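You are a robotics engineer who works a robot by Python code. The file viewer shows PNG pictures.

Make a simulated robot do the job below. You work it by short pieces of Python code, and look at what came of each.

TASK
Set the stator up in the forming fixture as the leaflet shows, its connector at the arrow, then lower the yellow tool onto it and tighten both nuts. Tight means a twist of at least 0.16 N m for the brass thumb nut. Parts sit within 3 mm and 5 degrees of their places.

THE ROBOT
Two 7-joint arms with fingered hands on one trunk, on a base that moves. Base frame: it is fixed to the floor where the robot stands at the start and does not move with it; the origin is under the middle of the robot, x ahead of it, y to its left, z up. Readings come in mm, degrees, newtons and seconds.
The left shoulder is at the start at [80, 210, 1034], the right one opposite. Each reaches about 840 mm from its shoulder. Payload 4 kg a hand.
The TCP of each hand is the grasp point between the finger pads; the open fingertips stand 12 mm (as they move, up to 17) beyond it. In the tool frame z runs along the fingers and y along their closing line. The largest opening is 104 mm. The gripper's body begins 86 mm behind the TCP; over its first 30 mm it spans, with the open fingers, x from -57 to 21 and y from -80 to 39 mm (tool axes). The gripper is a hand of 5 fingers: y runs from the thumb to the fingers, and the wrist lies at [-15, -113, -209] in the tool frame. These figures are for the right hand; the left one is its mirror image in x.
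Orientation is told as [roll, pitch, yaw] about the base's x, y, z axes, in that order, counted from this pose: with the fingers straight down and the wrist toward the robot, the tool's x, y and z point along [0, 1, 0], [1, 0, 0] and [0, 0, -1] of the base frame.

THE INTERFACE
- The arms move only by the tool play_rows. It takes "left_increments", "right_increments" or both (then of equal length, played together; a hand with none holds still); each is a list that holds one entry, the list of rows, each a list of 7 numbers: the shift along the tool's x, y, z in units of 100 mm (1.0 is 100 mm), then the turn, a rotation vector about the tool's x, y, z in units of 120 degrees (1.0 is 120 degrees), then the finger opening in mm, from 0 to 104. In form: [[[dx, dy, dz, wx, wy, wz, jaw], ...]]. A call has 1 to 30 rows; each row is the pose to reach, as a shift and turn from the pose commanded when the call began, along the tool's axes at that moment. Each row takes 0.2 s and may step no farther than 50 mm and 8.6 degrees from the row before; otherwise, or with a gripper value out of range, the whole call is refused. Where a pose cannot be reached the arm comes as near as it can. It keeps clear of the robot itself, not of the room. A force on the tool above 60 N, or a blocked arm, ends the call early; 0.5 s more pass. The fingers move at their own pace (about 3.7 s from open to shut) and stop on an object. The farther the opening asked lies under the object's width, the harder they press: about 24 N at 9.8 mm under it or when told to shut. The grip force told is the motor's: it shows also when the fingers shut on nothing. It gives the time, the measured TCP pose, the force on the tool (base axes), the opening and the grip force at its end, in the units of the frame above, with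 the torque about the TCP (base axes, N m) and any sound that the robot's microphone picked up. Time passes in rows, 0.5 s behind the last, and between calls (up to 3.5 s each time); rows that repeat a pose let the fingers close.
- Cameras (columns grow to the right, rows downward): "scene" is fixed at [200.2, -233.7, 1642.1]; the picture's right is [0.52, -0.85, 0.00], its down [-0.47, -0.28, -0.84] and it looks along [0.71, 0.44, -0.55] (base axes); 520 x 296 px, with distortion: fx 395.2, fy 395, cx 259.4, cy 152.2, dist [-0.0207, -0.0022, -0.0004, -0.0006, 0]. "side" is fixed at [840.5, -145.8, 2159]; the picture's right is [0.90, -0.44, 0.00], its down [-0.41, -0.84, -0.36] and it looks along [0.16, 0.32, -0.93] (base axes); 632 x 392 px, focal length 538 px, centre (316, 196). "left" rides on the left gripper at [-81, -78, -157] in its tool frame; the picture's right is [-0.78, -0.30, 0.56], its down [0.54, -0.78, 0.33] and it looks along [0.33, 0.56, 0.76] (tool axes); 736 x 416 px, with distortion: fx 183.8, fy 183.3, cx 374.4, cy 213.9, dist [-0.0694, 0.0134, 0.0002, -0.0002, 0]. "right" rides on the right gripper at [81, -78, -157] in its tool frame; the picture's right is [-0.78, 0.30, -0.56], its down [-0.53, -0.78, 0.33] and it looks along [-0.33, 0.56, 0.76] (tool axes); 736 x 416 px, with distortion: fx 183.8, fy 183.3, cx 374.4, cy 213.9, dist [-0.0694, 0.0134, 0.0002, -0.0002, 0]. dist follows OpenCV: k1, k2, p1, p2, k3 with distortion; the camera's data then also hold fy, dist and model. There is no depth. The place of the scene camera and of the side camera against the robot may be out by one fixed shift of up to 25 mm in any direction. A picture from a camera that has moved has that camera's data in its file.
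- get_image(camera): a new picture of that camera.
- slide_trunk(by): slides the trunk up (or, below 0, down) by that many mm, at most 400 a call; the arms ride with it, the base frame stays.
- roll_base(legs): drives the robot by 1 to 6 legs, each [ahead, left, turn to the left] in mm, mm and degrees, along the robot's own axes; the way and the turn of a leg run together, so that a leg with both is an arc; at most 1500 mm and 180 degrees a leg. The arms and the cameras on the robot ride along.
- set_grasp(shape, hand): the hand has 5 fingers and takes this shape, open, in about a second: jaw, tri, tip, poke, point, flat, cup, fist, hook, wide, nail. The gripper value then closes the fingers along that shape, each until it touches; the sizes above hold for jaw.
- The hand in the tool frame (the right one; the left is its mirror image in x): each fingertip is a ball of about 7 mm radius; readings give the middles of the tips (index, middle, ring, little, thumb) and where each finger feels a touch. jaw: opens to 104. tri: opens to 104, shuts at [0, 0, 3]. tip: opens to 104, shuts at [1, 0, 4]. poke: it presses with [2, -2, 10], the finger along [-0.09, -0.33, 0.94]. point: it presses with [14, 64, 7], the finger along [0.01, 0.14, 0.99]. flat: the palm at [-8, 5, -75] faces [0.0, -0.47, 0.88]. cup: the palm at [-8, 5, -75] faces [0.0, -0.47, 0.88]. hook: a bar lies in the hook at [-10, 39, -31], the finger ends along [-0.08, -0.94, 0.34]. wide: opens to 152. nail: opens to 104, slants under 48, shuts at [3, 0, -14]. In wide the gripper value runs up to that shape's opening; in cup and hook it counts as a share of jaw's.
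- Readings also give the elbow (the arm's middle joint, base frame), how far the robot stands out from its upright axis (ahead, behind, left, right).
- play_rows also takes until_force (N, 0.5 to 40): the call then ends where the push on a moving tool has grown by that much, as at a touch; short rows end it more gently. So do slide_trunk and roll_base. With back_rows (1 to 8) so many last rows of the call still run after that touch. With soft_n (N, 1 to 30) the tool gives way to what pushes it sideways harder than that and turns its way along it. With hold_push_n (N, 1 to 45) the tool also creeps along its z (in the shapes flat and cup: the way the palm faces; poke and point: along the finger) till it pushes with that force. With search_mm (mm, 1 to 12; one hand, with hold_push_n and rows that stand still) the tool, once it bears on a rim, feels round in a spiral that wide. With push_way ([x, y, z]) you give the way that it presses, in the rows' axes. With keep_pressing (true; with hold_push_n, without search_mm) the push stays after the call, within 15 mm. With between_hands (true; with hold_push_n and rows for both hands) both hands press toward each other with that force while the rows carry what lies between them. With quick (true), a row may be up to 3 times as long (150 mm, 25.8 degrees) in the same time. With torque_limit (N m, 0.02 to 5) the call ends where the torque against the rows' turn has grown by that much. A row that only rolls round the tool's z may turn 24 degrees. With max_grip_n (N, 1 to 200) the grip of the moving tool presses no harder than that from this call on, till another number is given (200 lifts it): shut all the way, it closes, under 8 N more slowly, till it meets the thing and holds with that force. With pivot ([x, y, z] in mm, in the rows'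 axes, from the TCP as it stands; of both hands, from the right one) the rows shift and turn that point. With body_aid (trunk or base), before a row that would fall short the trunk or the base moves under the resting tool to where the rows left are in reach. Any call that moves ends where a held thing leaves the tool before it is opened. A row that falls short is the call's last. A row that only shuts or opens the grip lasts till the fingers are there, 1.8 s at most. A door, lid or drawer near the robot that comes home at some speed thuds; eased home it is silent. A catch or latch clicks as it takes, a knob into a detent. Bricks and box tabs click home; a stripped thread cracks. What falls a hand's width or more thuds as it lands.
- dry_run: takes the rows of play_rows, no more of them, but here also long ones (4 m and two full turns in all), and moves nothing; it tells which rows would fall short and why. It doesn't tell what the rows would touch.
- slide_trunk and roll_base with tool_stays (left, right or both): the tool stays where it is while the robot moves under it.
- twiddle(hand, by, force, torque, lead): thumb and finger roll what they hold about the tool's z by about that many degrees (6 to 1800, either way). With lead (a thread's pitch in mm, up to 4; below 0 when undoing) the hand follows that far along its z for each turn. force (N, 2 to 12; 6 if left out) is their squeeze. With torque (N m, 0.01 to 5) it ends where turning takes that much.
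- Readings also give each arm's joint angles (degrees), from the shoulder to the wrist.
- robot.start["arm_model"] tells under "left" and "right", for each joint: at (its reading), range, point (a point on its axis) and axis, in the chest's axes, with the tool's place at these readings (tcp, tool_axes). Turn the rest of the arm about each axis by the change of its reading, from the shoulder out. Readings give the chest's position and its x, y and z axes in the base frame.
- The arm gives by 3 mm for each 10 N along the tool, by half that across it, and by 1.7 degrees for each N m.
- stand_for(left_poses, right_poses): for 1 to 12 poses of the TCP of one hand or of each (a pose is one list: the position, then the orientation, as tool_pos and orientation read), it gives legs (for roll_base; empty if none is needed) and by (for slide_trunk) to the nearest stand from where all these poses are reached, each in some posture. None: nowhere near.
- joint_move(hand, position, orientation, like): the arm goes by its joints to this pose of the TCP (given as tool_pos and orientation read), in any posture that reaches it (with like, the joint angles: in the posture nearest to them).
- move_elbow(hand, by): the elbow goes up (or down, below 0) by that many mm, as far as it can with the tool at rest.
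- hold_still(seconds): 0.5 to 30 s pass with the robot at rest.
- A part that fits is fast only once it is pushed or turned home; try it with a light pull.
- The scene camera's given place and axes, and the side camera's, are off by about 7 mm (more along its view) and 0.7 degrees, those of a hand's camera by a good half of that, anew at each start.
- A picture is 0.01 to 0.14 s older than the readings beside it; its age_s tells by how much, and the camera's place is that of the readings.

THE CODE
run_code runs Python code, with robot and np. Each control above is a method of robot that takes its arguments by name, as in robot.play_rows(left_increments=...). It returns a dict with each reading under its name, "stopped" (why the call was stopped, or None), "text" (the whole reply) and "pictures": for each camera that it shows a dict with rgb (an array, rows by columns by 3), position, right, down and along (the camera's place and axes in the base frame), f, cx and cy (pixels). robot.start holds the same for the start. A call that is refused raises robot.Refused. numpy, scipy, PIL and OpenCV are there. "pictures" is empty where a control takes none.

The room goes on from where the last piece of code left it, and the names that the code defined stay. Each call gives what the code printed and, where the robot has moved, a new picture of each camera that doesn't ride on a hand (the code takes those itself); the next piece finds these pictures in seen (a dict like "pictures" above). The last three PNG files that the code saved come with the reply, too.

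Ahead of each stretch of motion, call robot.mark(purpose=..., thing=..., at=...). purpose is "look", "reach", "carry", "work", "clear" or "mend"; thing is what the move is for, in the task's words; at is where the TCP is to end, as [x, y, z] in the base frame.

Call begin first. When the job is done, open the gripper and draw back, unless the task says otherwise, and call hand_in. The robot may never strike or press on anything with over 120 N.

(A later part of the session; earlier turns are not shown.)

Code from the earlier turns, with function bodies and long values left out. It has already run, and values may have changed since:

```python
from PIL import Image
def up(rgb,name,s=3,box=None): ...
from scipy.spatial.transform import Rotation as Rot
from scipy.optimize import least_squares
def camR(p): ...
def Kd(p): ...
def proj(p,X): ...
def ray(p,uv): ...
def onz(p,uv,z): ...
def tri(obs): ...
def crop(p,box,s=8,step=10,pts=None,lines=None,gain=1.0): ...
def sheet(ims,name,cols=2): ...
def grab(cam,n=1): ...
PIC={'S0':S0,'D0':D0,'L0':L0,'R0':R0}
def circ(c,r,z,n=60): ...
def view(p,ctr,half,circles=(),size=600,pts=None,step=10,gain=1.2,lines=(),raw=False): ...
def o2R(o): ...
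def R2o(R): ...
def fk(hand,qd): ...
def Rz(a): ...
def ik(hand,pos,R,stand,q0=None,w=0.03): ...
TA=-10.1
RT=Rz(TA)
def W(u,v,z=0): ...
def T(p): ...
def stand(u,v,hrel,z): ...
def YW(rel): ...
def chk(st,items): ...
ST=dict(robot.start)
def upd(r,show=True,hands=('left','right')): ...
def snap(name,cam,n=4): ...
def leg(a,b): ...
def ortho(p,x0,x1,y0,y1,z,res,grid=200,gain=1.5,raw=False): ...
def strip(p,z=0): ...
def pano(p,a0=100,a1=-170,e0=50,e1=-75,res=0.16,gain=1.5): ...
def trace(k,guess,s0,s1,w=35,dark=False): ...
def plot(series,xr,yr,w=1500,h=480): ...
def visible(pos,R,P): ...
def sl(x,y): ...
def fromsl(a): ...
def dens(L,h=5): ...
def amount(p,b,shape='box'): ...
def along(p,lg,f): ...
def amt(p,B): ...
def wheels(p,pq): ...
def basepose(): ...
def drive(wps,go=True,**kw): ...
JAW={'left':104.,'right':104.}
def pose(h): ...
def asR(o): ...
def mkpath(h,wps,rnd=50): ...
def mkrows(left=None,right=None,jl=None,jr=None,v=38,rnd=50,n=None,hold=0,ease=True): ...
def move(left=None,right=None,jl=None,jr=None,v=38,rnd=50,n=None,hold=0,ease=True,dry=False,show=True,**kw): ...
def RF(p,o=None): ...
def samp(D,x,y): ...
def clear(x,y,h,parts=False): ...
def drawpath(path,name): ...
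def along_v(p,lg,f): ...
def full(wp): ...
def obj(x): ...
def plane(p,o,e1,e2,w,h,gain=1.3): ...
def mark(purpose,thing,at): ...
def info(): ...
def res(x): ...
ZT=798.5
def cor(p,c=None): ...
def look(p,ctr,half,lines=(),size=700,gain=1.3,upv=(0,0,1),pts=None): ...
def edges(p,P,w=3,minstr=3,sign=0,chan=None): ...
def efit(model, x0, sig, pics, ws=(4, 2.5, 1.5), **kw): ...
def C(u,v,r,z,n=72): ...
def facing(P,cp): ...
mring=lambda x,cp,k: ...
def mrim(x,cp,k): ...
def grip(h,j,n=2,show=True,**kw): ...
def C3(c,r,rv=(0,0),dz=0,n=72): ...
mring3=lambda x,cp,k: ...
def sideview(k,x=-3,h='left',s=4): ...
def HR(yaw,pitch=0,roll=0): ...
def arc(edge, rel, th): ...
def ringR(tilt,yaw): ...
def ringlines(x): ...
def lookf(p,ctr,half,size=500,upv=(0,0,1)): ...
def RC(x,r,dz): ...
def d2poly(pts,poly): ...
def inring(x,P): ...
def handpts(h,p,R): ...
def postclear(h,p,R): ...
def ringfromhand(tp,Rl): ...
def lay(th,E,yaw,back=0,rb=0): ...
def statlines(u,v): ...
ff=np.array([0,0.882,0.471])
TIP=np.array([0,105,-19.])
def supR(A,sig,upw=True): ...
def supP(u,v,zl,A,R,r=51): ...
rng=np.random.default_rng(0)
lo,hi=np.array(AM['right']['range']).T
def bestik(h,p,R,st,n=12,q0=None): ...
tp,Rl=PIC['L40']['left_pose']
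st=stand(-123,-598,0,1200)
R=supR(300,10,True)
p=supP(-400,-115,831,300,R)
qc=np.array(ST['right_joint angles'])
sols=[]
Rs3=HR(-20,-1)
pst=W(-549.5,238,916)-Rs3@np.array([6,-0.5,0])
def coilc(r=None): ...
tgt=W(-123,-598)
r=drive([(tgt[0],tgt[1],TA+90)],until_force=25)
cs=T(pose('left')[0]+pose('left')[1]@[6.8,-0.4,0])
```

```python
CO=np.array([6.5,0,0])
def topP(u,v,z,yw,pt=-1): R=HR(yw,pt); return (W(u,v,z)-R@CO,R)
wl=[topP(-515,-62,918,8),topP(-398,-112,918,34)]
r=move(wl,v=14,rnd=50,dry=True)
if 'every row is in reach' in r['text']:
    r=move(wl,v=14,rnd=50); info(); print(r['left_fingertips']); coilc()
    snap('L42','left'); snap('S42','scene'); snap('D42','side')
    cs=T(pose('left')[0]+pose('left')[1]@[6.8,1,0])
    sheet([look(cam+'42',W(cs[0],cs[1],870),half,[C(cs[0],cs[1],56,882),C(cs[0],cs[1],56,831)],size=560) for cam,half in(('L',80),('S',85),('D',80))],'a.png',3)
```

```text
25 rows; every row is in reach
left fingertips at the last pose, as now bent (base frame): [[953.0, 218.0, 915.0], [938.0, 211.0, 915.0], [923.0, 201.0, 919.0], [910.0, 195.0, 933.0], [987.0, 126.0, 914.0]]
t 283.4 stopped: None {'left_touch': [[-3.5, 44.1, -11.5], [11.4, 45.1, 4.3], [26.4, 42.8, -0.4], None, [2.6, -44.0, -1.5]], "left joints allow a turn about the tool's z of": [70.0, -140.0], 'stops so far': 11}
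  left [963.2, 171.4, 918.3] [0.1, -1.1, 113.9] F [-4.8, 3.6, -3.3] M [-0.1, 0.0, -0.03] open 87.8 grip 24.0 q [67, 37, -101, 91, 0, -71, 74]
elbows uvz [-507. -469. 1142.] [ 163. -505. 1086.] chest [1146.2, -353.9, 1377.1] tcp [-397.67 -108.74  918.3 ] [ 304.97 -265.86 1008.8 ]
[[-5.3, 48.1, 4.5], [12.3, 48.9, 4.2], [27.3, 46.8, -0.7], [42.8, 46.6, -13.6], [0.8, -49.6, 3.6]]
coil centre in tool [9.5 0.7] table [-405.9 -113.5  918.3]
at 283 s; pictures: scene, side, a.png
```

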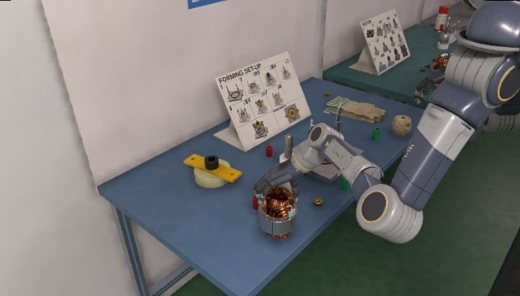

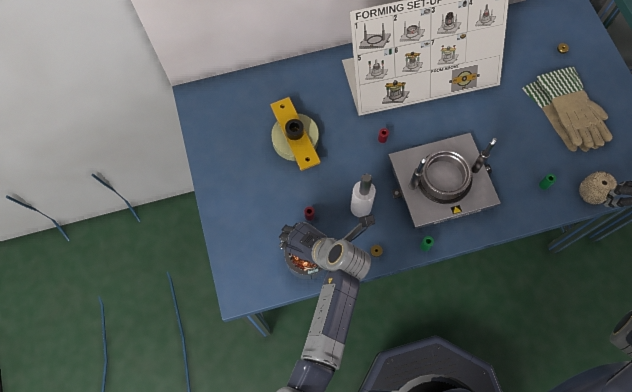

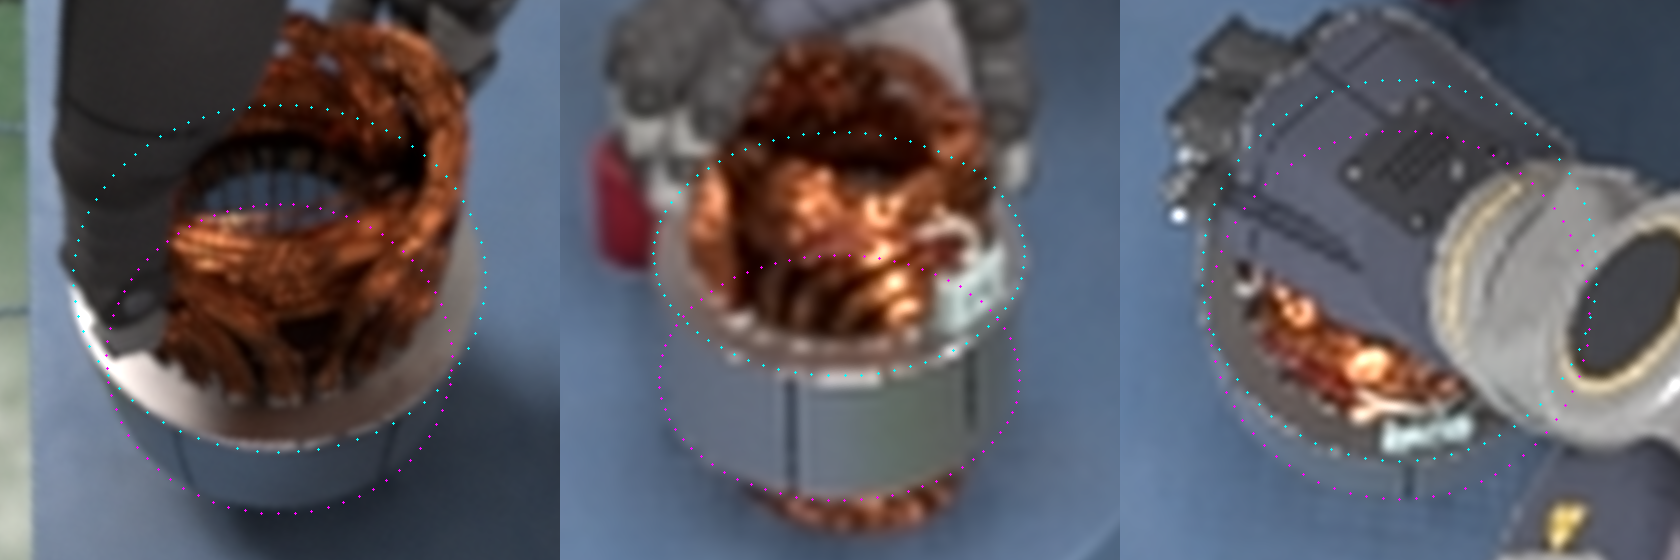

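```python
SC=np.array([-405.,-113.]); A=302
R=supR(A,10,True); mark('reach','stator',supP(*SC,831,A,R))
r=robot.set_grasp(shape='flat',hand='right'); JAW['right']=104; upd(r,True,['right']); print(r['right_fingertips'])
snap('R43','right'); up(PIC['R43']['rgb'],'a.png',2)
b=basepose(); stn=(b[0],b[1],b[2],ST['chest position'][2])
DZ=165
ppre=supP(*SC,826+DZ,A,R,r=110)
qc=np.array(ST['right_joint angles'])
for q0 in([-32,33,-88,52,-76,-79,-54],[-40,15,-40,60,-105,-65,-50],[-37,23,-63,52,84,69,125],[20,0,-110,65,-110,-70,-50]):
    q,e,pts=ik('right',ppre,R,stn,np.array(q0,float)); print(q.round(),round(e,1),'elbow',T(pts[3]).round())
    for f in np.linspace(0,1,7):
        a,Rr,pp=fk('right',qc+(q-qc)*f); Rb=Rz(stn[2]); o=np.array([stn[0],stn[1],stn[3]])
        print('    tcp',T(Rb@a+o).round(),'tip',T(Rb@(a+Rr@TIP)+o).round(),'wrist',T(Rb@pp[5]+o).round(),'elbow',T(Rb@pp[3]+o).round())
print(T(ppre),R2o(R))
```

```text
t 284.3 stopped: None {'left_touch': [[-4.4, 42.9, -12.0], [10.8, 45.5, 4.9], [26.8, 42.2, 1.7], None, [1.8, -44.8, -2.6]], 'stops so far': 11}
  right [1627.3, -106.4, 1008.9] [0.2, -0.3, 114.7] F [0.4, -0.1, -0.1] M [0.0, 0.02, 0.03] open 0.1 grip 0.1 q [77, 18, -19, 95, 46, -108, -77]
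[[10.8, 93.7, -20.1], [-10.6, 103.7, -17.7], [-32.6, 94.1, -20.7], [-53.8, 70.6, -31.1], [48.4, 50.7, -44.3]]
[-24.  26. -97.  58. -81. -83. -55.] 0.0 elbow [  49. -386. 1110.]
    tcp [ 307. -268. 1011.] tip [ 246. -182. 1031.] wrist [ 385. -353. 1219.] elbow [ 163. -506. 1086.]
    tcp [ 257. -232.  952.] tip [ 176. -167.  928.] wrist [ 289. -228. 1188.] elbow [ 166. -484. 1089.]
    tcp [ 218. -197.  927.] tip [ 139. -166.  862.] wrist [ 146. -164. 1152.] elbow [ 161. -458. 1092.]
    tcp [ 160. -142.  939.] tip [ 109. -133.  846.] wrist [  -4. -172. 1110.] elbow [ 148. -431. 1096.]
    tcp [ 40. -94. 981.] tip [ 21. -78. 877.] wrist [-126. -244. 1064.] elbow [ 124. -407. 1100.]
    tcp [-139. -119. 1031.] tip [-151.  -76.  934.] wrist [-194. -351. 1016.] elbow [  90. -391. 1105.]
    tcp [-309. -266. 1064.] tip [-347. -206.  984.] wrist [-206. -460.  969.] elbow [  49. -386. 1110.]
[ -43.    9.  -45.   58. -114.  -65.  -53.] 0.0 elbow [  73. -482. 1079.]
    tcp [ 307. -268. 1011.] tip [ 246. -182. 1031.] wrist [ 385. -353. 1219.] elbow [ 163. -506. 1086.]
    tcp [ 277. -241.  941.] tip [ 206. -166.  915.] wrist [ 300. -243. 1178.] elbow [ 149. -486. 1085.]
    tcp [ 256. -211.  914.] tip [ 189. -161.  847.] wrist [ 175. -180. 1136.] elbow [ 131. -473. 1083.]
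    tcp [ 210. -152.  934.] tip [ 167. -121.  841.] wrist [  35. -177. 1093.] elbow [ 113. -467. 1082.]
    tcp [ 89. -92. 984.] tip [ 70. -58. 885.] wrist [ -90. -234. 1051.] elbow [  96. -468. 1081.]
    tcp [-110. -108. 1038.] tip [-126.  -57.  945.] wrist [-176. -336. 1009.] elbow [  82. -474. 1080.]
    tcp [-309. -266. 1064.] tip [-347. -206.  984.] wrist [-206. -460.  969.] elbow [  73. -482. 1079.]
[-30.  13. -67.  58.  75.  70. 126.] 0.0 elbow [  72. -455. 1083.]
    tcp [ 307. -268. 1011.] tip [ 246. -182. 1031.] wrist [ 385. -353. 1219.] elbow [ 163. -506. 1086.]
    tcp [ 197. -114. 1005.] tip [ 172.  -17. 1044.] wrist [ 298. -241. 1180.] elbow [ 154. -487. 1086.]
    tcp [  34.  -21. 1020.] tip [  53.   76. 1061.] wrist [ 170. -178. 1138.] elbow [ 141. -472. 1085.]
    tcp [-129.   -5. 1045.] tip [ -80.   90. 1055.] wrist [  29. -176. 1096.] elbow [ 126. -461. 1085.]
    tcp [-251.  -55. 1064.] tip [-202.   33. 1028.] wrist [ -96. -235. 1052.] elbow [ 108. -454. 1084.]
    tcp [-312. -150. 1070.] tip [-297.  -74.  997.] wrist [-178. -338. 1010.] elbow [  90. -452. 1084.]
    tcp [-309. -266. 1064.] tip [-347. -206.  984.] wrist [-206. -460.  969.] elbow [  72. -455. 1083.]
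[  55.  -12. -118.   58. -146.  -54.  -42.] 0.1 elbow [  53. -563. 1082.]
    tcp [ 307. -268. 1011.] tip [ 246. -182. 1031.] wrist [ 385. -353. 1219.] elbow [ 163. -506. 1086.]
    tcp [ 302. -298.  914.] tip [ 243. -217.  877.] wrist [ 314. -277. 1151.] elbow [ 141. -513. 1081.]
    tcp [ 313. -306.  884.] tip [ 268. -253.  803.] wrist [ 210. -234. 1087.] elbow [ 121. -521. 1078.]
    tcp [ 293. -247.  909.] tip [ 274. -212.  810.] wrist [  90. -234. 1033.] elbow [ 103. -531. 1077.]
    tcp [ 171. -154.  960.] tip [ 169. -114.  861.] wrist [ -31. -276.  995.] elbow [  86. -541. 1077.]
    tcp [ -60. -132. 1016.] tip [-70. -76. 925.] wrist [-133. -355.  974.] elbow [  69. -551. 1079.]
    tcp [-309. -266. 1064.] tip [-347. -206.  984.] wrist [-206. -460.  969.] elbow [  53. -563. 1082.]
[-309.14 -266.41 1063.73] [-180.    38.1  111.9]
at 284 s; pictures: scene, side, a.png
```

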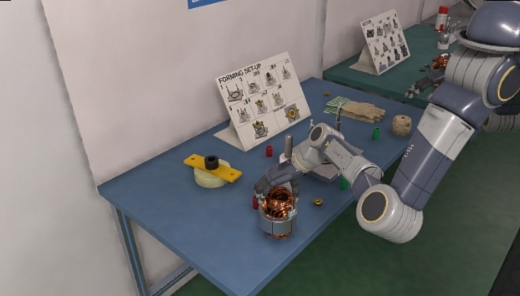

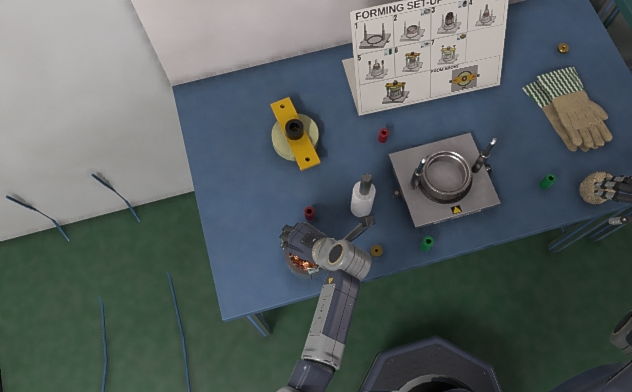

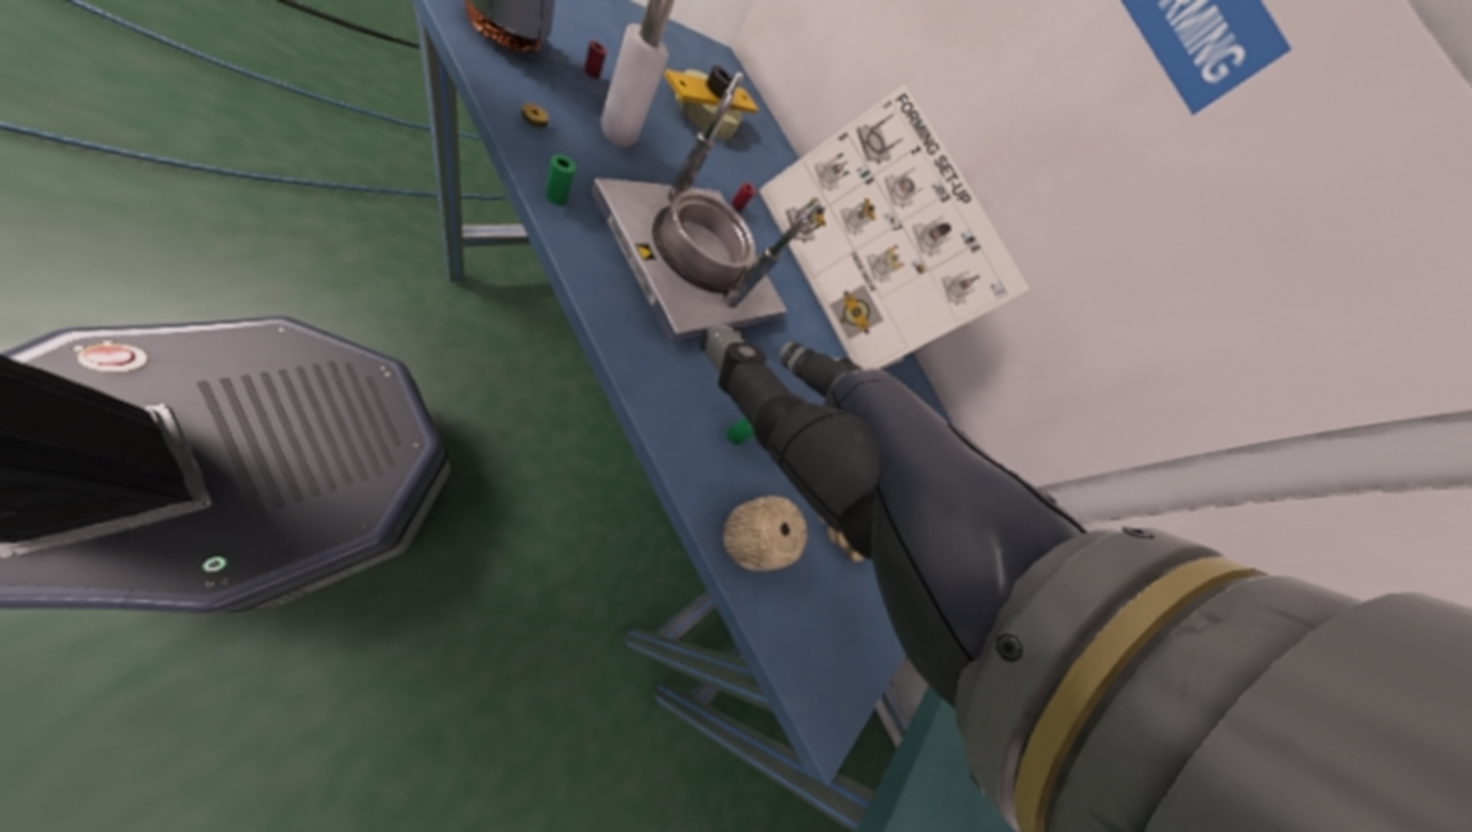

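```python
TIP=np.array([-21.6,98.9,-19.2])
def handR(az,sig,roll):
    # az: finger direction (table), sig: slope down, roll about fingers from palm-down
    R=supR(az+180,sig,False); return Rot.from_rotvec(np.radians(roll)*(R@ff)).as_matrix()@R
def simrows(h,wl,stn,**kw):
    rows=mkrows(**{h:wl},**kw)[h+'_increments'][0]; p0,R0=pose(h); q=np.array(ST[h+'_joint angles']); out=[]
    for i,rw in enumerate(rows):
        p=p0+R0@(np.array(rw[:3])*100); R=R0@Rot.from_rotvec(np.radians(np.array(rw[3:6])*120)).as_matrix()
        q,e,pts=ik(h,p,R,stn,q)
        if i%3==2 or i==len(rows)-1: print(i,q.round(),round(e),'tip',T(p+R@TIP).round(),'wrist',T(pts[5]).round(),'elbow',T(pts[3]).round(),'cam',T(p+R@[81,-78,-157]).round())
def tipP(u,v,z,R): return (W(u,v,z)-R@TIP,R)
for sg in(1,-1):
    wr=[tipP(110,-215,1010,handR(128,15,60*sg)),tipP(-30,-245,975,handR(128,20,120*sg)),tipP(-170,-262,975,handR(122,12,180*sg))]
    print('sign',sg); simrows('right',wr,stn,v=38)
    try: move(right=wr,v=38,dry=True)
    except Exception as e: print(e)
```

```text
sign 1
2 [  75.   16.  -18.   96.   49. -113.  -65.] 0 tip [ 235. -179. 1028.] wrist [ 375. -351. 1208.] elbow [ 150. -507. 1083.] cam [ 266. -372. 1178.]
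5 [  88.   12.  -33.   96.   58. -115.  -49.] 0 tip [ 187. -191. 1024.] wrist [ 357. -357. 1182.] elbow [ 131. -527. 1080.] cam [ 243. -369. 1186.]
8 [ 107.    6.  -54.   95.   64. -115.  -35.] 12 tip [ 137. -206. 1016.] wrist [ 334. -359. 1141.] elbow [ 103. -539. 1077.] cam [ 222. -370. 1180.]
11 [ 107.    1.  -56.   90.   65. -115.  -22.] 33 tip [  92. -216. 1004.] wrist [ 309. -343. 1102.] elbow [  76. -532. 1077.] cam [ 203. -362. 1169.]
14 [  37.  -13.   14.   97.   73. -111.   -7.] 0 tip [  52. -223.  991.] wrist [ 264. -391. 1082.] elbow [  33. -582. 1088.] cam [ 188. -346. 1156.]
17 [  38.  -21.    8.   98.   78. -104.    7.] 0 tip [   6. -235.  980.] wrist [ 221. -405. 1058.] elbow [   9. -614. 1103.] cam [ 168. -338. 1134.]
20 [ 40. -29.   1.  97.  84. -97.  17.] 0 tip [ -42. -247.  972.] wrist [ 172. -426. 1031.] elbow [ -18. -641. 1123.] cam [ 146. -341. 1102.]
23 [ 45. -35.  -5.  92.  90. -92.  22.] 0 tip [ -83. -254.  968.] wrist [ 120. -451.  996.] elbow [ -45. -655. 1143.] cam [ 123. -354. 1058.]
26 [ 50. -43. -10.  87.  96. -88.  26.] 0 tip [-126. -259.  968.] wrist [  57. -477.  974.] elbow [ -76. -662. 1169.] cam [  86. -374. 1016.]
29 [ 55. -50. -14.  83. 101. -85.  30.] 0 tip [-165. -262.  974.] wrist [  -5. -498.  966.] elbow [-106. -662. 1197.] cam [  42. -395.  987.]
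30 [ 55. -50. -15.  83. 101. -85.  30.] 0 tip [-170. -262.  975.] wrist [ -13. -500.  966.] elbow [-110. -662. 1201.] cam [  36. -398.  984.]
the rows must be a list of 1 to 30 entries
sign -1
2 [  78.    8.  -19.  104.   45. -103.  -89.] 0 tip [ 234. -178. 1031.] wrist [ 343. -374. 1207.] elbow [ 113. -519. 1077.] cam [ 254. -399. 1138.]
5 [  80.   -7.  -17.  112.   46.  -94. -113.] 0 tip [ 186. -190. 1028.] wrist [ 289. -409. 1179.] elbow [  33. -533. 1082.] cam [ 218. -427. 1090.]
8 [  81.  -21.  -12.  114.   53.  -87. -142.] 0 tip [ 139. -205. 1020.] wrist [ 245. -441. 1140.] elbow [ -36. -542. 1104.] cam [ 195. -444. 1036.]
11 [  80.  -31.   -7.  112.   63.  -83. -172.] 0 tip [  92. -220. 1008.] wrist [ 203. -465. 1102.] elbow [ -84. -551. 1132.] cam [ 177. -451.  991.]
14 [ -17.  -50.   18.  117.   90.  -11. -172.] 23 tip [  43. -232.  998.] wrist [ 148. -464. 1107.] elbow [ 151. -751. 1197.] cam [ 157. -449.  969.]
17 [ -48.  -54.    9.  107.   55.   33. -146.] 0 tip [   1. -241.  986.] wrist [ 119. -491. 1053.] elbow [ 276. -689. 1217.] cam [ 143. -440.  954.]
20 [ -46.  -48.    3.  101.   46.   40. -160.] 0 tip [ -38. -247.  974.] wrist [  87. -498. 1028.] elbow [ 257. -683. 1192.] cam [ 129. -427.  948.]
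23 [ -38.  -42.   -5.   94.   32.   46. -172.] 0 tip [ -84. -255.  969.] wrist [  47. -507.  999.] elbow [ 222. -685. 1166.] cam [ 100. -419.  948.]
26 [ -17.  -38.  -14.   87.    2.   49. -172.] 0 tip [-128. -260.  969.] wrist [  14. -508.  978.] elbow [ 151. -709. 1154.] cam [  69. -408.  960.]
29 [   3.  -38.  -20.   83.  -25.   55. -172.] 0 tip [-165. -262.  974.] wrist [ -11. -501.  967.] elbow [  83. -718. 1153.] cam [  40. -399.  980.]
30 [   6.  -39.  -21.   83.  -28.   56. -172.] 0 tip [-170. -262.  975.] wrist [ -13. -500.  966.] elbow [  73. -719. 1153.] cam [  36. -398.  983.]
the rows must be a list of 1 to 30 entries
at 284 s; pictures: none, as the robot has not moved
```

```python
HP=np.array([[-10.6,104,-18],[11,94,-20],[-54,71,-31],[48,51,-44],[81,-78,-157],[-15,-113,-209],[-15,-30,-100]]); HRAD=np.array([10,10,10,10,28,55,45])
def obsclear(P,rad):
    # P table coords
    d=[np.hypot(max(-198-P[1],0),max(P[2]-ZT,0))]
    for u,v,r_,z in((88,0,10,1002),(-88,0,10,1002),(-234,-14,27,1011),(258,-86,13,849),(-105,-158,13,849),(371,-141,42,872),(-405,-113,75,1200),(0,0,73,867)):
        d.append(np.hypot(max(np.hypot(P[0]-u,P[1]-v)-r_,0),max(P[2]-z,0)))
    return min(d)-rad
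def sweep(h,qa,qb,stn,show=False):
    Rb=Rz(stn[2]); o=np.array([stn[0],stn[1],stn[3]]); m=1e9; tc=[]
    for f in np.linspace(0,1,13):
        a,Rr,pp=fk(h,qa+(qb-qa)*f); P=[T(Rb@(a+Rr@x)+o) for x in HP]; tc.append(T(Rb@a+o))
        c_=min(obsclear(p_,r_) for p_,r_ in zip(P,HRAD)); m=min(m,c_)
        if show: print('   tcp',tc[-1].round(),'tip',P[0].round(),'wrist',P[5].round(),'elbow',T(Rb@pp[3]+o).round(),round(c_))
    tc=np.array(tc); d=tc[-1]-tc[0]; d/=np.linalg.norm(d); dev=np.linalg.norm(np.cross(tc-tc[0],d),axis=1).max()
    return m,dev,min(tc[0,2],tc[-1,2])-tc[:,2].min()
res=[]
for (u,v,z,az) in((-200,-265,950,115),(-170,-280,930,125),(-250,-260,930,105),(-120,-260,900,115)):
    p,R=tipP(u,v,z,handR(az,12,180))
    for i in range(25):
        q,e,pts=ik('right',p,R,stn,(lo+hi)/2+rng.uniform(-.4,.4,7)*(hi-lo),w=0.01)
        if e<2: res.append((sweep('right',qc,q,stn),min((q-lo).min(),(hi-q).min()),(u,v,z,az),q,T(pts[3])))
for s_ in sorted(res,key=lambda s:-s[0][0]):
    if s_[1]>15: print(np.round(s_[0]),round(s_[1]),s_[2],s_[3].round(),s_[4].round())
```

```text
[110.  72.  26.] 18 (-200, -265, 950, 115) [ 45. -48. -24.  71. 122. -74.  11.] [ -73. -690. 1189.]
[103.  87.  15.] 23 (-200, -265, 950, 115) [ 32. -43. -30.  71. 139. -66.   4.] [ -21. -708. 1170.]
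[91. 56. 32.] 23 (-170, -280, 930, 125) [ 51. -43. -13.  71. 104. -87.  26.] [ -80. -659. 1170.]
[86. 67. 42.] 17 (-250, -260, 930, 105) [ 59. -49. -32.  51. 127. -80.  -9.] [-110. -650. 1192.]
[ 84. 101.   0.] 23 (-120, -260, 900, 115) [ 25. -34. -17.  63. 141. -74.  11.] [  15. -687. 1138.]
[ 28. 136. 111.] 18 (-120, -260, 900, 115) [ -89.  -22.    0.   63. -118.  -84.  -36.] [ 217. -519. 1106.]
[ 24. 126. 124.] 25 (-170, -280, 930, 125) [ -70.  -25.   -5.   71. -139.  -68.  -31.] [ 224. -565. 1113.]
[ 23. 134. 132.] 15 (-170, -280, 930, 125) [ -92.  -25.    2.   71. -124.  -75.  -38.] [ 231. -513. 1113.]
[ 20. 130. 128.] 24 (-170, -280, 930, 125) [ -83.  -25.   -1.   71. -130.  -72.  -35.] [ 229. -535. 1113.]
[ 17. 119. 116.] 29 (-200, -265, 950, 115) [ -46.  -19.  -25.   71. -135.  -67.  -43.] [ 173. -590. 1098.]
[ 16. 147. 134.] 31 (-250, -260, 930, 105) [  24.  -14.  -92.   51. -133.  -78.  -47.] [  76. -589. 1085.]
[ 11. 142. 133.] 35 (-250, -260, 930, 105) [  26.  -10. -101.   51. -126.  -80.  -50.] [  82. -570. 1081.]
[ 11. 127. 121.] 22 (-200, -265, 950, 115) [ -85.  -16.   -4.   71. -117.  -77.  -50.] [ 186. -525. 1093.]
[  6. 304.   6.] 24 (-250, -260, 930, 105) [-52.   5. -48.  51.  80.  91. 126.] [  85. -498. 1077.]
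[  3. 126. 112.] 18 (-250, -260, 930, 105) [-33.  10. -79.  51. -88. -97. -55.] [  76. -466. 1081.]
[  1. 126. 116.] 23 (-250, -260, 930, 105) [-50.   5. -51.  51. -99. -92. -54.] [  85. -496. 1077.]
[  1. 125. 116.] 25 (-250, -260, 930, 105) [ -65.    4.  -32.   51. -103.  -90.  -54.] [  86. -506. 1077.]
[  1. 125. 116.] 25 (-250, -260, 930, 105) [ -72.    4.  -24.   51. -104.  -90.  -54.] [  87. -509. 1076.]
[ -8. 253.  31.] 26 (-120, -260, 900, 115) [-81. -22.  -2.  63.  57.  81. 146.] [ 216. -538. 1106.]
[-10. 251.  74.] 22 (-200, -265, 950, 115) [-14. -26. -35.  71.  20.  60. 150.] [ 133. -655. 1113.]
[-10. 121. 118.] 18 (-170, -280, 930, 125) [  51.  -43.  -13.   71.  -77.   87. -154.] [ -81. -658. 1170.]
[-10. 129. 121.] 15 (-170, -280, 930, 125) [  38.  -41.  -16.   71.  -63.   79. -157.] [ -38. -687. 1161.]
[-10. 253. 181.] 16 (-250, -260, 930, 105) [ 40. -37. -55.  51. -12.  70. 156.] [ -21. -672. 1142.]
at 284 s; pictures: none, as the robot has not moved
```

```python
p,R=tipP(-210,-275,975,handR(118,12,180))
qe,e,pts=ik('right',p,R,stn,np.array([-62,-20,-12,75,-125,-62,-40.])); print(qe.round(),e,T(pts[3]))
def jpath(h,qa,qb,bump,n=14):
    Rb=Rz(stn[2]); o=np.array([stn[0],stn[1],stn[3]]); out=[]
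    for f in np.linspace(0,1,n+1)[1:]:
        a,Rr,pp=fk(h,qa+(qb-qa)*f+np.array(bump)*np.sin(np.pi*f)); out.append((Rb@a+o,Rot.from_matrix(Rb@Rr).as_matrix()))
        P=[T(Rb@(a+Rr@x)+o) for x in HP]
        print('   tcp',T(out[-1][0]).round(),'tip',P[0].round(),'wrist',P[5].round(),'elbow',T(Rb@pp[3]+o).round(),round(min(obsclear(p_,r_) for p_,r_ in zip(P,HRAD))))
    return out
wr=jpath('right',qc,qe,[0,-14,0,0,0,12,0])
r=move(right=wr,v=44,rnd=20,dry=True)
```

```text
[ -62.  -20.  -16.   78. -128.  -67.  -49.] 0.004385106584412178 [ 194.95 -567.56 1100.76]
   tcp [ 270. -259.  958.] tip [ 217. -167.  961.] wrist [ 338. -311. 1180.] elbow [ 132. -505. 1080.] 111
   tcp [ 235. -265.  912.] tip [ 178. -177.  896.] wrist [ 283. -281. 1144.] elbow [ 104. -514. 1077.] 87
   tcp [ 208. -282.  875.] tip [ 148. -203.  840.] wrist [ 224. -267. 1112.] elbow [  83. -530. 1077.] 32
   tcp [ 193. -303.  849.] tip [ 129. -235.  798.] wrist [ 165. -266. 1083.] elbow [  69. -551. 1079.] 25
   tcp [ 187. -319.  837.] tip [ 124. -265.  770.] wrist [ 111. -277. 1059.] elbow [  65. -574. 1082.] 28
   tcp [ 187. -324.  836.] tip [ 129. -284.  757.] wrist [  63. -298. 1038.] elbow [  69. -595. 1087.] 40
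   tcp [ 185. -315.  846.] tip [ 135. -286.  757.] wrist [  24. -325. 1022.] elbow [  81. -612. 1091.] 42
   tcp [ 174. -295.  865.] tip [ 134. -272.  769.] wrist [  -6. -355. 1008.] elbow [  98. -623. 1095.] 34
   tcp [ 149. -269.  890.] tip [ 119. -248.  791.] wrist [ -29. -385.  998.] elbow [ 118. -628. 1099.] 33
   tcp [ 106. -245.  921.] tip [  84. -220.  820.] wrist [ -45. -415.  989.] elbow [ 138. -625. 1101.] 20
   tcp [  48. -231.  954.] tip [  29. -198.  855.] wrist [ -57. -443.  982.] elbow [ 157. -617. 1102.] 47
   tcp [ -22. -237.  989.] tip [ -43. -194.  894.] wrist [ -65. -471.  976.] elbow [ 174. -604. 1102.] 64
   tcp [ -95. -266. 1023.] tip [-123. -215.  934.] wrist [ -70. -497.  971.] elbow [ 186. -587. 1102.] 87
   tcp [-161. -321. 1053.] tip [-202. -266.  973.] wrist [ -71. -523.  966.] elbow [ 195. -568. 1101.] 163
Traceback (most recent call last):
  File "code88", line 11, in <module>
    r=move(right=wr,v=44,rnd=20,dry=True)
  File "code33", line 41, in move
    r=robot.dry_run(**rows); print(len(list(rows.values())[0][0]),'rows;',r['text']); return r
Refused: the rows must be a list of 1 to 30 entries
at 284 s; pictures: none, as the robot has not moved
```

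```python
n_=len(wr); wr2=[(p_+RT@np.array([0,-45,60])*np.sin(np.pi*(i+1)/n_)**0.7 if i<n_-1 else p_,R_) for i,(p_,R_) in enumerate(wr)]
print(mkpath('right',wr2,20)[1])
simrows('right',wr2,stn,n=30,rnd=20)
rows=np.array(mkrows(right=wr2,n=30,rnd=20)['right_increments'][0]); print(np.linalg.norm(np.diff(rows[:,:3],axis=0),axis=1).max()*100)
Q=Rot.from_rotvec(np.radians(rows[:,3:6]*120)); print(np.degrees((Q[1:]*Q[:-1].inv()).magnitude()).max(), np.linalg.norm(rows[:,3:6],axis=1)[-8:]*120)
r=move(right=wr2,n=30,rnd=20,dry=True)
```

```text
1304.5079684429022
2 [  71.    8.  -27.  101.   27. -105.  -73.] 0 tip [ 203. -192.  949.] wrist [ 302. -314. 1187.] elbow [ 112. -519. 1077.] cam [ 211. -357. 1132.]
5 [ 63.  -8. -33. 105.  -3. -97. -77.] 0 tip [ 145. -253.  865.] wrist [ 187. -301. 1143.] elbow [  38. -555. 1083.] cam [ 123. -373. 1079.]
8 [ 51. -22. -33. 106. -28. -84. -81.] 0 tip [ 132. -304.  829.] wrist [  98. -324. 1111.] elbow [  -5. -607. 1105.] cam [  75. -414. 1042.]
11 [ 39. -31. -31. 105. -48. -71. -79.] 0 tip [ 135. -320.  824.] wrist [  34. -362. 1087.] elbow [  -9. -656. 1128.] cam [  59. -451. 1019.]
14 [ 26. -36. -31. 102. -68. -62. -74.] 0 tip [ 130. -305.  837.] wrist [  -9. -402. 1067.] elbow [  13. -692. 1143.] cam [  58. -471. 1005.]
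17 [ 14. -37. -31.  99. -87. -57. -66.] 0 tip [  98. -271.  863.] wrist [ -38. -439. 1049.] elbow [  51. -709. 1147.] cam [  59. -473.  998.]
20 [   1.  -35.  -31.   95. -104.  -56.  -58.] 0 tip [  37. -237.  896.] wrist [ -55. -471. 1030.] elbow [  96. -705. 1142.] cam [  54. -462.  994.]
23 [ -13.  -32.  -31.   90. -120.  -56.  -52.] 0 tip [ -49. -223.  931.] wrist [ -65. -496. 1011.] elbow [ 136. -685. 1131.] cam [  37. -445.  993.]
26 [ -26.  -28.  -30.   84. -135.  -58.  -45.] 0 tip [-147. -244.  962.] wrist [ -69. -517.  987.] elbow [ 165. -652. 1119.] cam [   9. -433.  990.]
29 [ -35.  -24.  -28.   78. -146.  -59.  -40.] 0 tip [-210. -275.  975.] wrist [ -70. -523.  966.] elbow [ 174. -625. 1109.] cam [ -14. -425.  984.]
39.24604153158158
7.896537331666586 [147.17 152.8  158.08 163.31 168.35 173.12 176.32 177.92]
30 rows; every row is in reach
right fingertips at the last pose, as now bent (base frame): [[1153.0, -21.0, 978.0], [1129.0, -18.0, 974.0], [1112.0, -34.0, 977.0], [1100.0, -63.0, 984.0], [1204.0, -55.0, 986.0]]
at 284 s; pictures: scene, side
```

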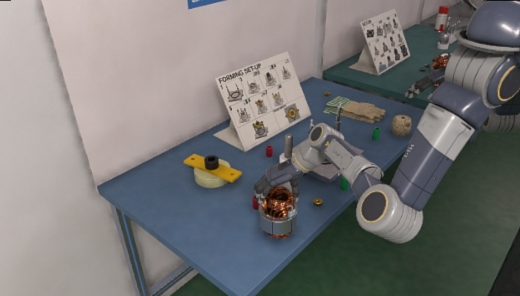

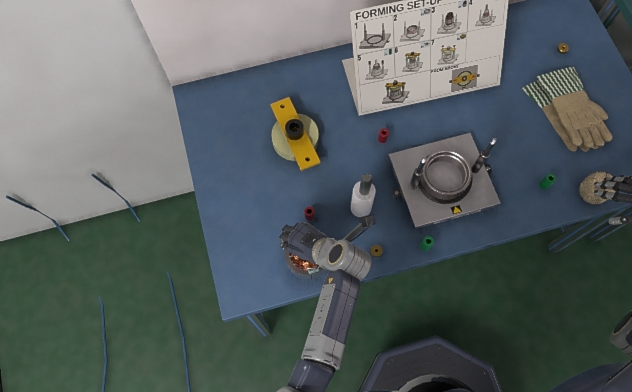

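```python
pl,Rl=pose('left')
r=move(left=[(pl+[-3,2.3,-1],Rl)],right=wr2,n=30,rnd=20); info(); print(r['right_fingertips']); coilc()
snap('R44','right'); snap('S44','scene'); snap('D44','side'); snap('L44','left')
pr,Rr=pose('right'); tips=pr+np.array(ST['right_fingertips'])@Rr.T
sheet([look(k,pr+Rr@[-10,40,-50],130,[],size=560,pts=tips) for k in('S44','D44','R44')],'a.png',3)
```

```text
t 291.7 stopped: None {'left_touch': [[-5.3, 42.5, -11.9], [10.6, 44.1, 4.0], [27.2, 40.8, 1.1], None, [1.7, -45.4, -3.5]], "left joints allow a turn about the tool's z of": [70.0, -140.0], "right joints allow a turn about the tool's z of": [70.0, -60.0], 'stops so far': 11}
  left [963.8, 172.7, 918.7] [0.1, -1.2, 114.2] F [-3.1, -0.5, 2.0] M [0.0, 0.06, 0.17] open 88.1 grip 23.3 q [67, 37, -100, 91, 0, -71, 74]
  right [1159.1, -79.7, 1052.5] [-180.0, 40.0, 107.9] F [-0.1, -0.5, -0.1] M [0.01, 0.02, -0.02] open 0.1 grip 0.1 q [-52, -21, -21, 79, -134, -64, -46]
elbows uvz [-508. -463. 1140.] [ 194. -585. 1106.] chest [1146.3, -356.0, 1375.8] tcp [-397.31 -107.36  918.7 ] [-160.77 -321.6  1052.5 ]
[[10.8, 93.7, -20.1], [-9.5, 105.8, -19.4], [-32.8, 97.5, -24.2], [-54.0, 73.3, -33.7], [41.0, 55.7, -46.4]]
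coil centre in tool [ 8.6 -0.6] table [-404.1 -112.7  918.7]
at 292 s; pictures: scene, side, a.png
```

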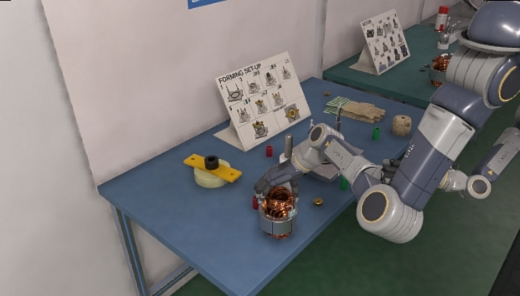

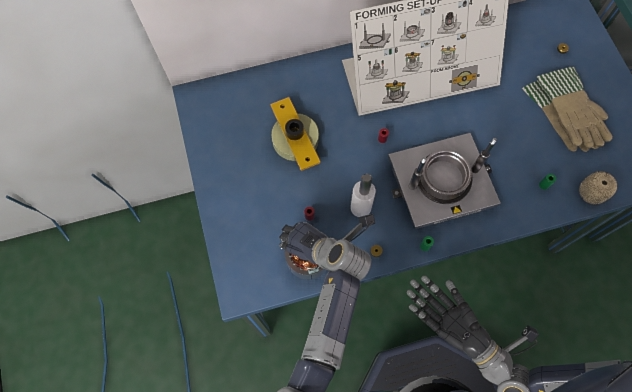

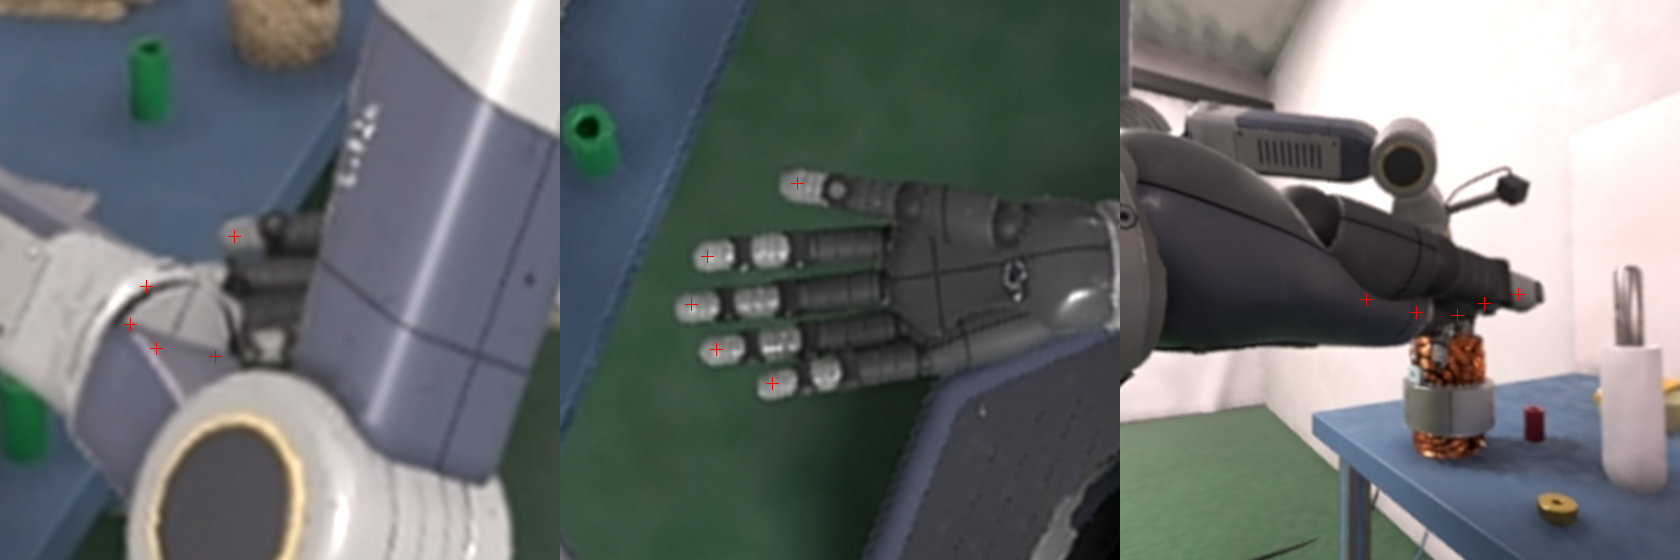

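```python
r=upd(robot.slide_trunk(by=-165,tool_stays='left')); info(); print(r['right_fingertips']); coilc()
snap('R45','right'); snap('S45','scene'); snap('D45','side'); snap('L45','left')
pr,Rr=pose('right'); tips=pr+np.array(ST['right_fingertips'])@Rr.T; print([T(t).round(1) for t in tips])
cs=[-404,-112.7]
sheet([look(cam+'45',W(cs[0],cs[1],860),half,[C(cs[0],cs[1],56,882),C(cs[0],cs[1],56,831),C(cs[0],cs[1],45,798.5)],size=560) for cam,half in(('L',80),('S',85),('D',80),('R',85))],'a.png',2)
```

```text
t 294.6 stopped: None {'left_touch': [[-3.7, 43.7, 4.3], [9.5, 44.1, 5.0], [26.8, 40.6, 0.6], None, [2.2, -44.6, -4.2]], 'stops so far': 11}
  left [963.6, 172.8, 918.8] [0.1, -1.2, 114.2] F [-3.1, -1.2, 0.6] M [-0.01, 0.04, 0.13] open 88.0 grip 23.9 q [58, 50, -81, 109, 16, -96, 67]
  right [1159.6, -79.5, 889.8] [180.0, 40.1, 107.7] F [0.4, 0.1, -0.2] M [0.02, 0.0, -0.04] open 0.1 grip 0.0 q [-51, -22, -22, 79, -135, -64, -46]
elbows uvz [-540. -415. 1017.] [ 193. -592.  943.] chest [1146.2, -355.9, 1211.9] tcp [-397.52 -107.3   918.8 ] [-160.31 -321.31  889.8 ]
[[10.8, 93.7, -20.1], [-9.5, 105.8, -19.4], [-32.8, 97.5, -24.2], [-54.0, 73.3, -33.7], [41.0, 55.7, -46.4]]
coil centre in tool [ 7.4 -0.2] table [-403.5 -111.6  918.8]
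[array([-178.1, -264.3,  814.1]), array([-200.6, -265.2,  806.8]), array([-216.8, -284.4,  808.5]), array([-224.1, -316.1,  816.8]), array([-130. , -290.9,  818.4])]
at 295 s; pictures: scene, side, a.png
```

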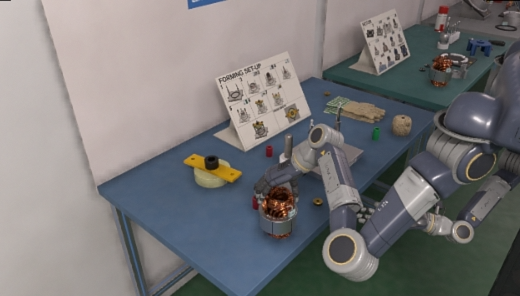

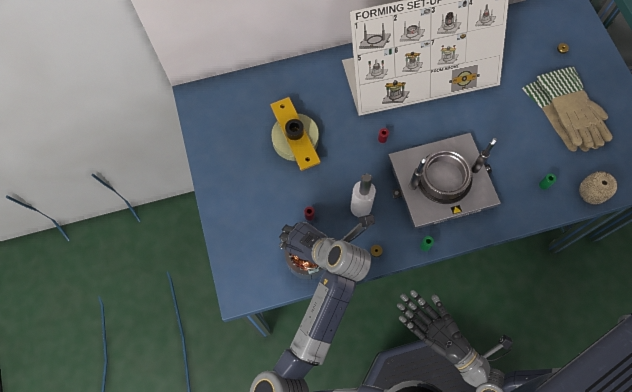

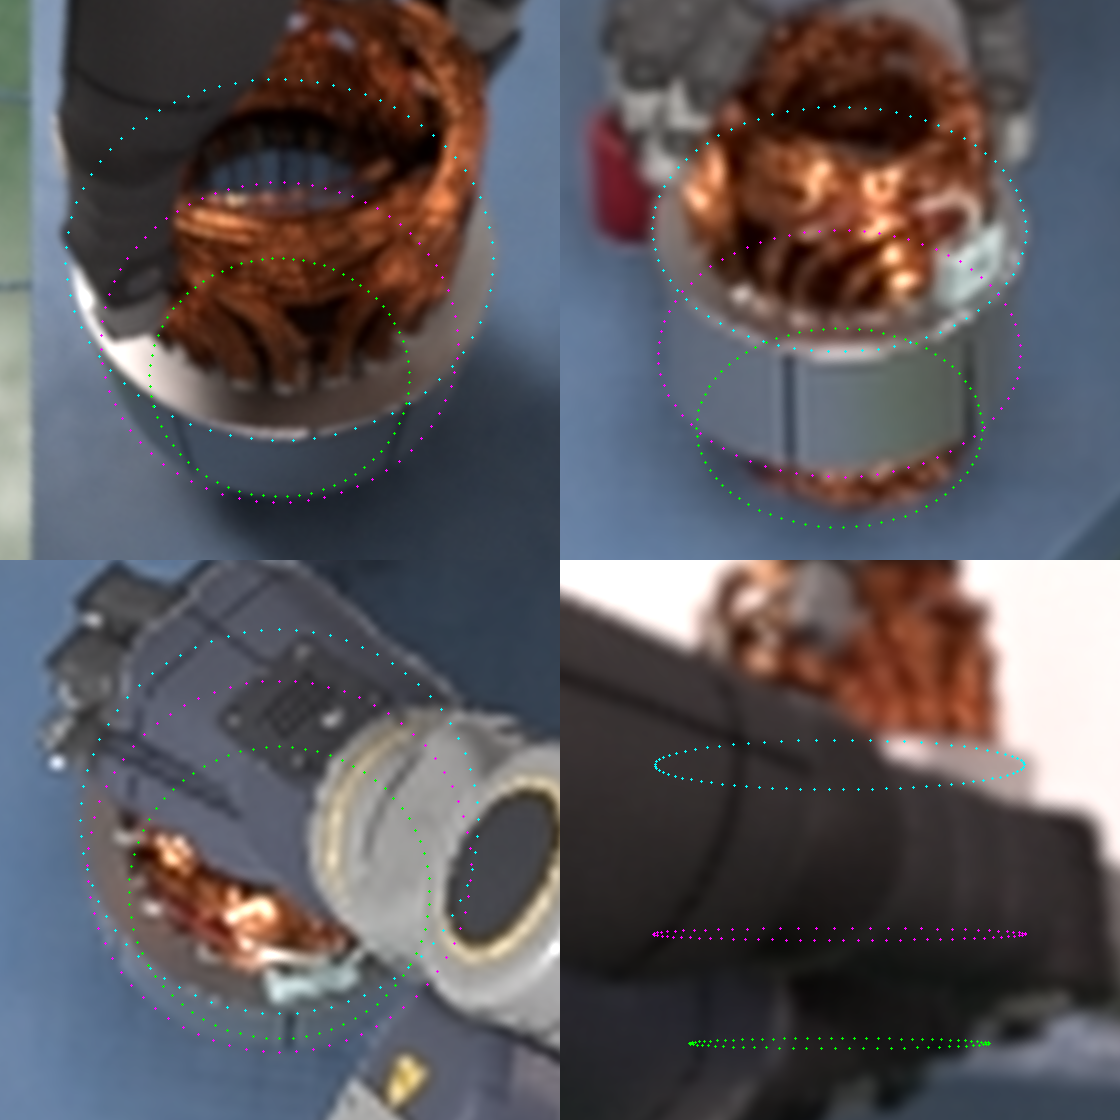

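```python
TIP=np.array([-21.2,101.6,-21.8]); SC=np.array([-403.5,-112]); A=312; dA=np.array([np.cos(np.radians(A)),np.sin(np.radians(A))])
Rsup=handR(109.6,10,180)
def sup(c,r_,z): return tipP(*(np.array(c)+r_*dA),z,Rsup)
wr=[tipP(-305,-245,820,Rsup),sup(SC,70,819)]
r=move(right=wr+[sup(SC,46,819),sup(SC,46,930)],v=24,rnd=30,dry=True)
def rtips():
    pr,Rr=pose('right'); return np.array([T(t) for t in pr+np.array(ST['right_fingertips'])@Rr.T])
def rtouch(r):
    pr,Rr=pose('right'); return [None if t is None else T(pr+Rr@np.array(t)).round(1).tolist() for t in r.get('right_touch',[])]
if 'every row is in reach' in r['text']:
    r=move(right=wr,v=24,rnd=30); info(); print(rtips().round(1),np.hypot(*(rtips()[:,:2]-SC).T).round(1))
    if not r['stopped'] and 'right_touch' not in r:
        r=move(right=[sup(SC,46,819)],v=2.5,ease=False,until_force=2.5); info(); print(rtips().round(1),np.hypot(*(rtips()[:,:2]-SC).T).round(1),rtouch(r))
    snap('R46','right'); snap('S46','scene'); snap('D46','side'); snap('L46','left')
    cs=SC
    sheet([look(cam+'46',W(cs[0]+25,cs[1]-30,840),half,[C(cs[0],cs[1],56,831)],size=560,pts=[W(*t) for t in rtips()]) for cam,half in(('L',90),('S',95),('D',90),('R',85))],'a.png',2)
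```

```text
17 rows; every row is in reach
right fingertips at the last pose, as now bent (base frame): [[1014.0, 128.0, 936.0], [991.0, 135.0, 929.0], [970.0, 122.0, 930.0], [954.0, 94.0, 938.0], [1051.0, 88.0, 938.0]]
t 297.7 stopped: None {'left_touch': [[-4.1, 42.4, 3.5], [10.1, 44.3, 5.5], [27.0, 41.7, 0.8], None, [2.5, -45.1, -4.2]], "right joints allow a turn about the tool's z of": [100.0, -30.0], 'stops so far': 11}
  right [1027.2, 47.4, 898.2] [179.6, 38.2, 99.5] F [0.7, 0.3, 0.4] M [0.0, -0.02, -0.01] open 0.1 grip 0.1 q [-52, 20, -41, 46, -101, -76, -56]
elbows uvz [-540. -416. 1018.] [  21. -455.  926.] chest [1146.4, -355.6, 1213.5] tcp [-397.52 -107.3   918.8 ] [-312.91 -219.6   898.2 ]
[[-323.2 -158.2  824.5]
 [-345.6 -155.8  817.5]
 [-364.3 -172.6  818.7]
 [-375.8 -203.2  826.1]
 [-279.1 -191.4  827.5]] [ 92.7  72.6  72.2  95.3 147.6]
t 300.2 stopped: stopped in row 10 (right hand): the force on the tool changed by as much as was asked; the commanded pose now lies on the row's line, as far along as the tool got {'left_touch': [[-4.3, 41.8, 3.9], [10.4, 43.6, 5.4], [25.6, 40.4, 0.9], None, [1.9, -45.4, -4.1]], "right joints allow a turn about the tool's z of": [100.0, -30.0], 'stops so far': 11, 'stopped in row 10 (right hand)': "the force on the tool changed by as much as was asked; the commanded pose now lies on the row's line, as far along as the tool got"}
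  right [1015.3, 62.0, 897.8] [-179.9, 38.1, 99.8] F [0.0, 0.2, -0.7] M [-0.01, -0.01, 0.05] open 0.1 grip 0.1 q [-54, 24, -41, 41, -99, -76, -54]
elbows uvz [-540. -415. 1019.] [   8. -443.  930.] chest [1146.7, -355.4, 1213.4] tcp [-397.81 -107.35  918.9 ] [-327.19 -207.31  897.8 ]
[[-337.9 -146.   824.2]
 [-362.2 -143.9  815.4]
 [-379.1 -160.4  818.6]
 [-390.6 -191.   826.1]
 [-293.9 -179.1  826.9]] [ 73.8  52.2  54.2  80.  128.5] []
at 300 s; pictures: scene, side, a.png
```

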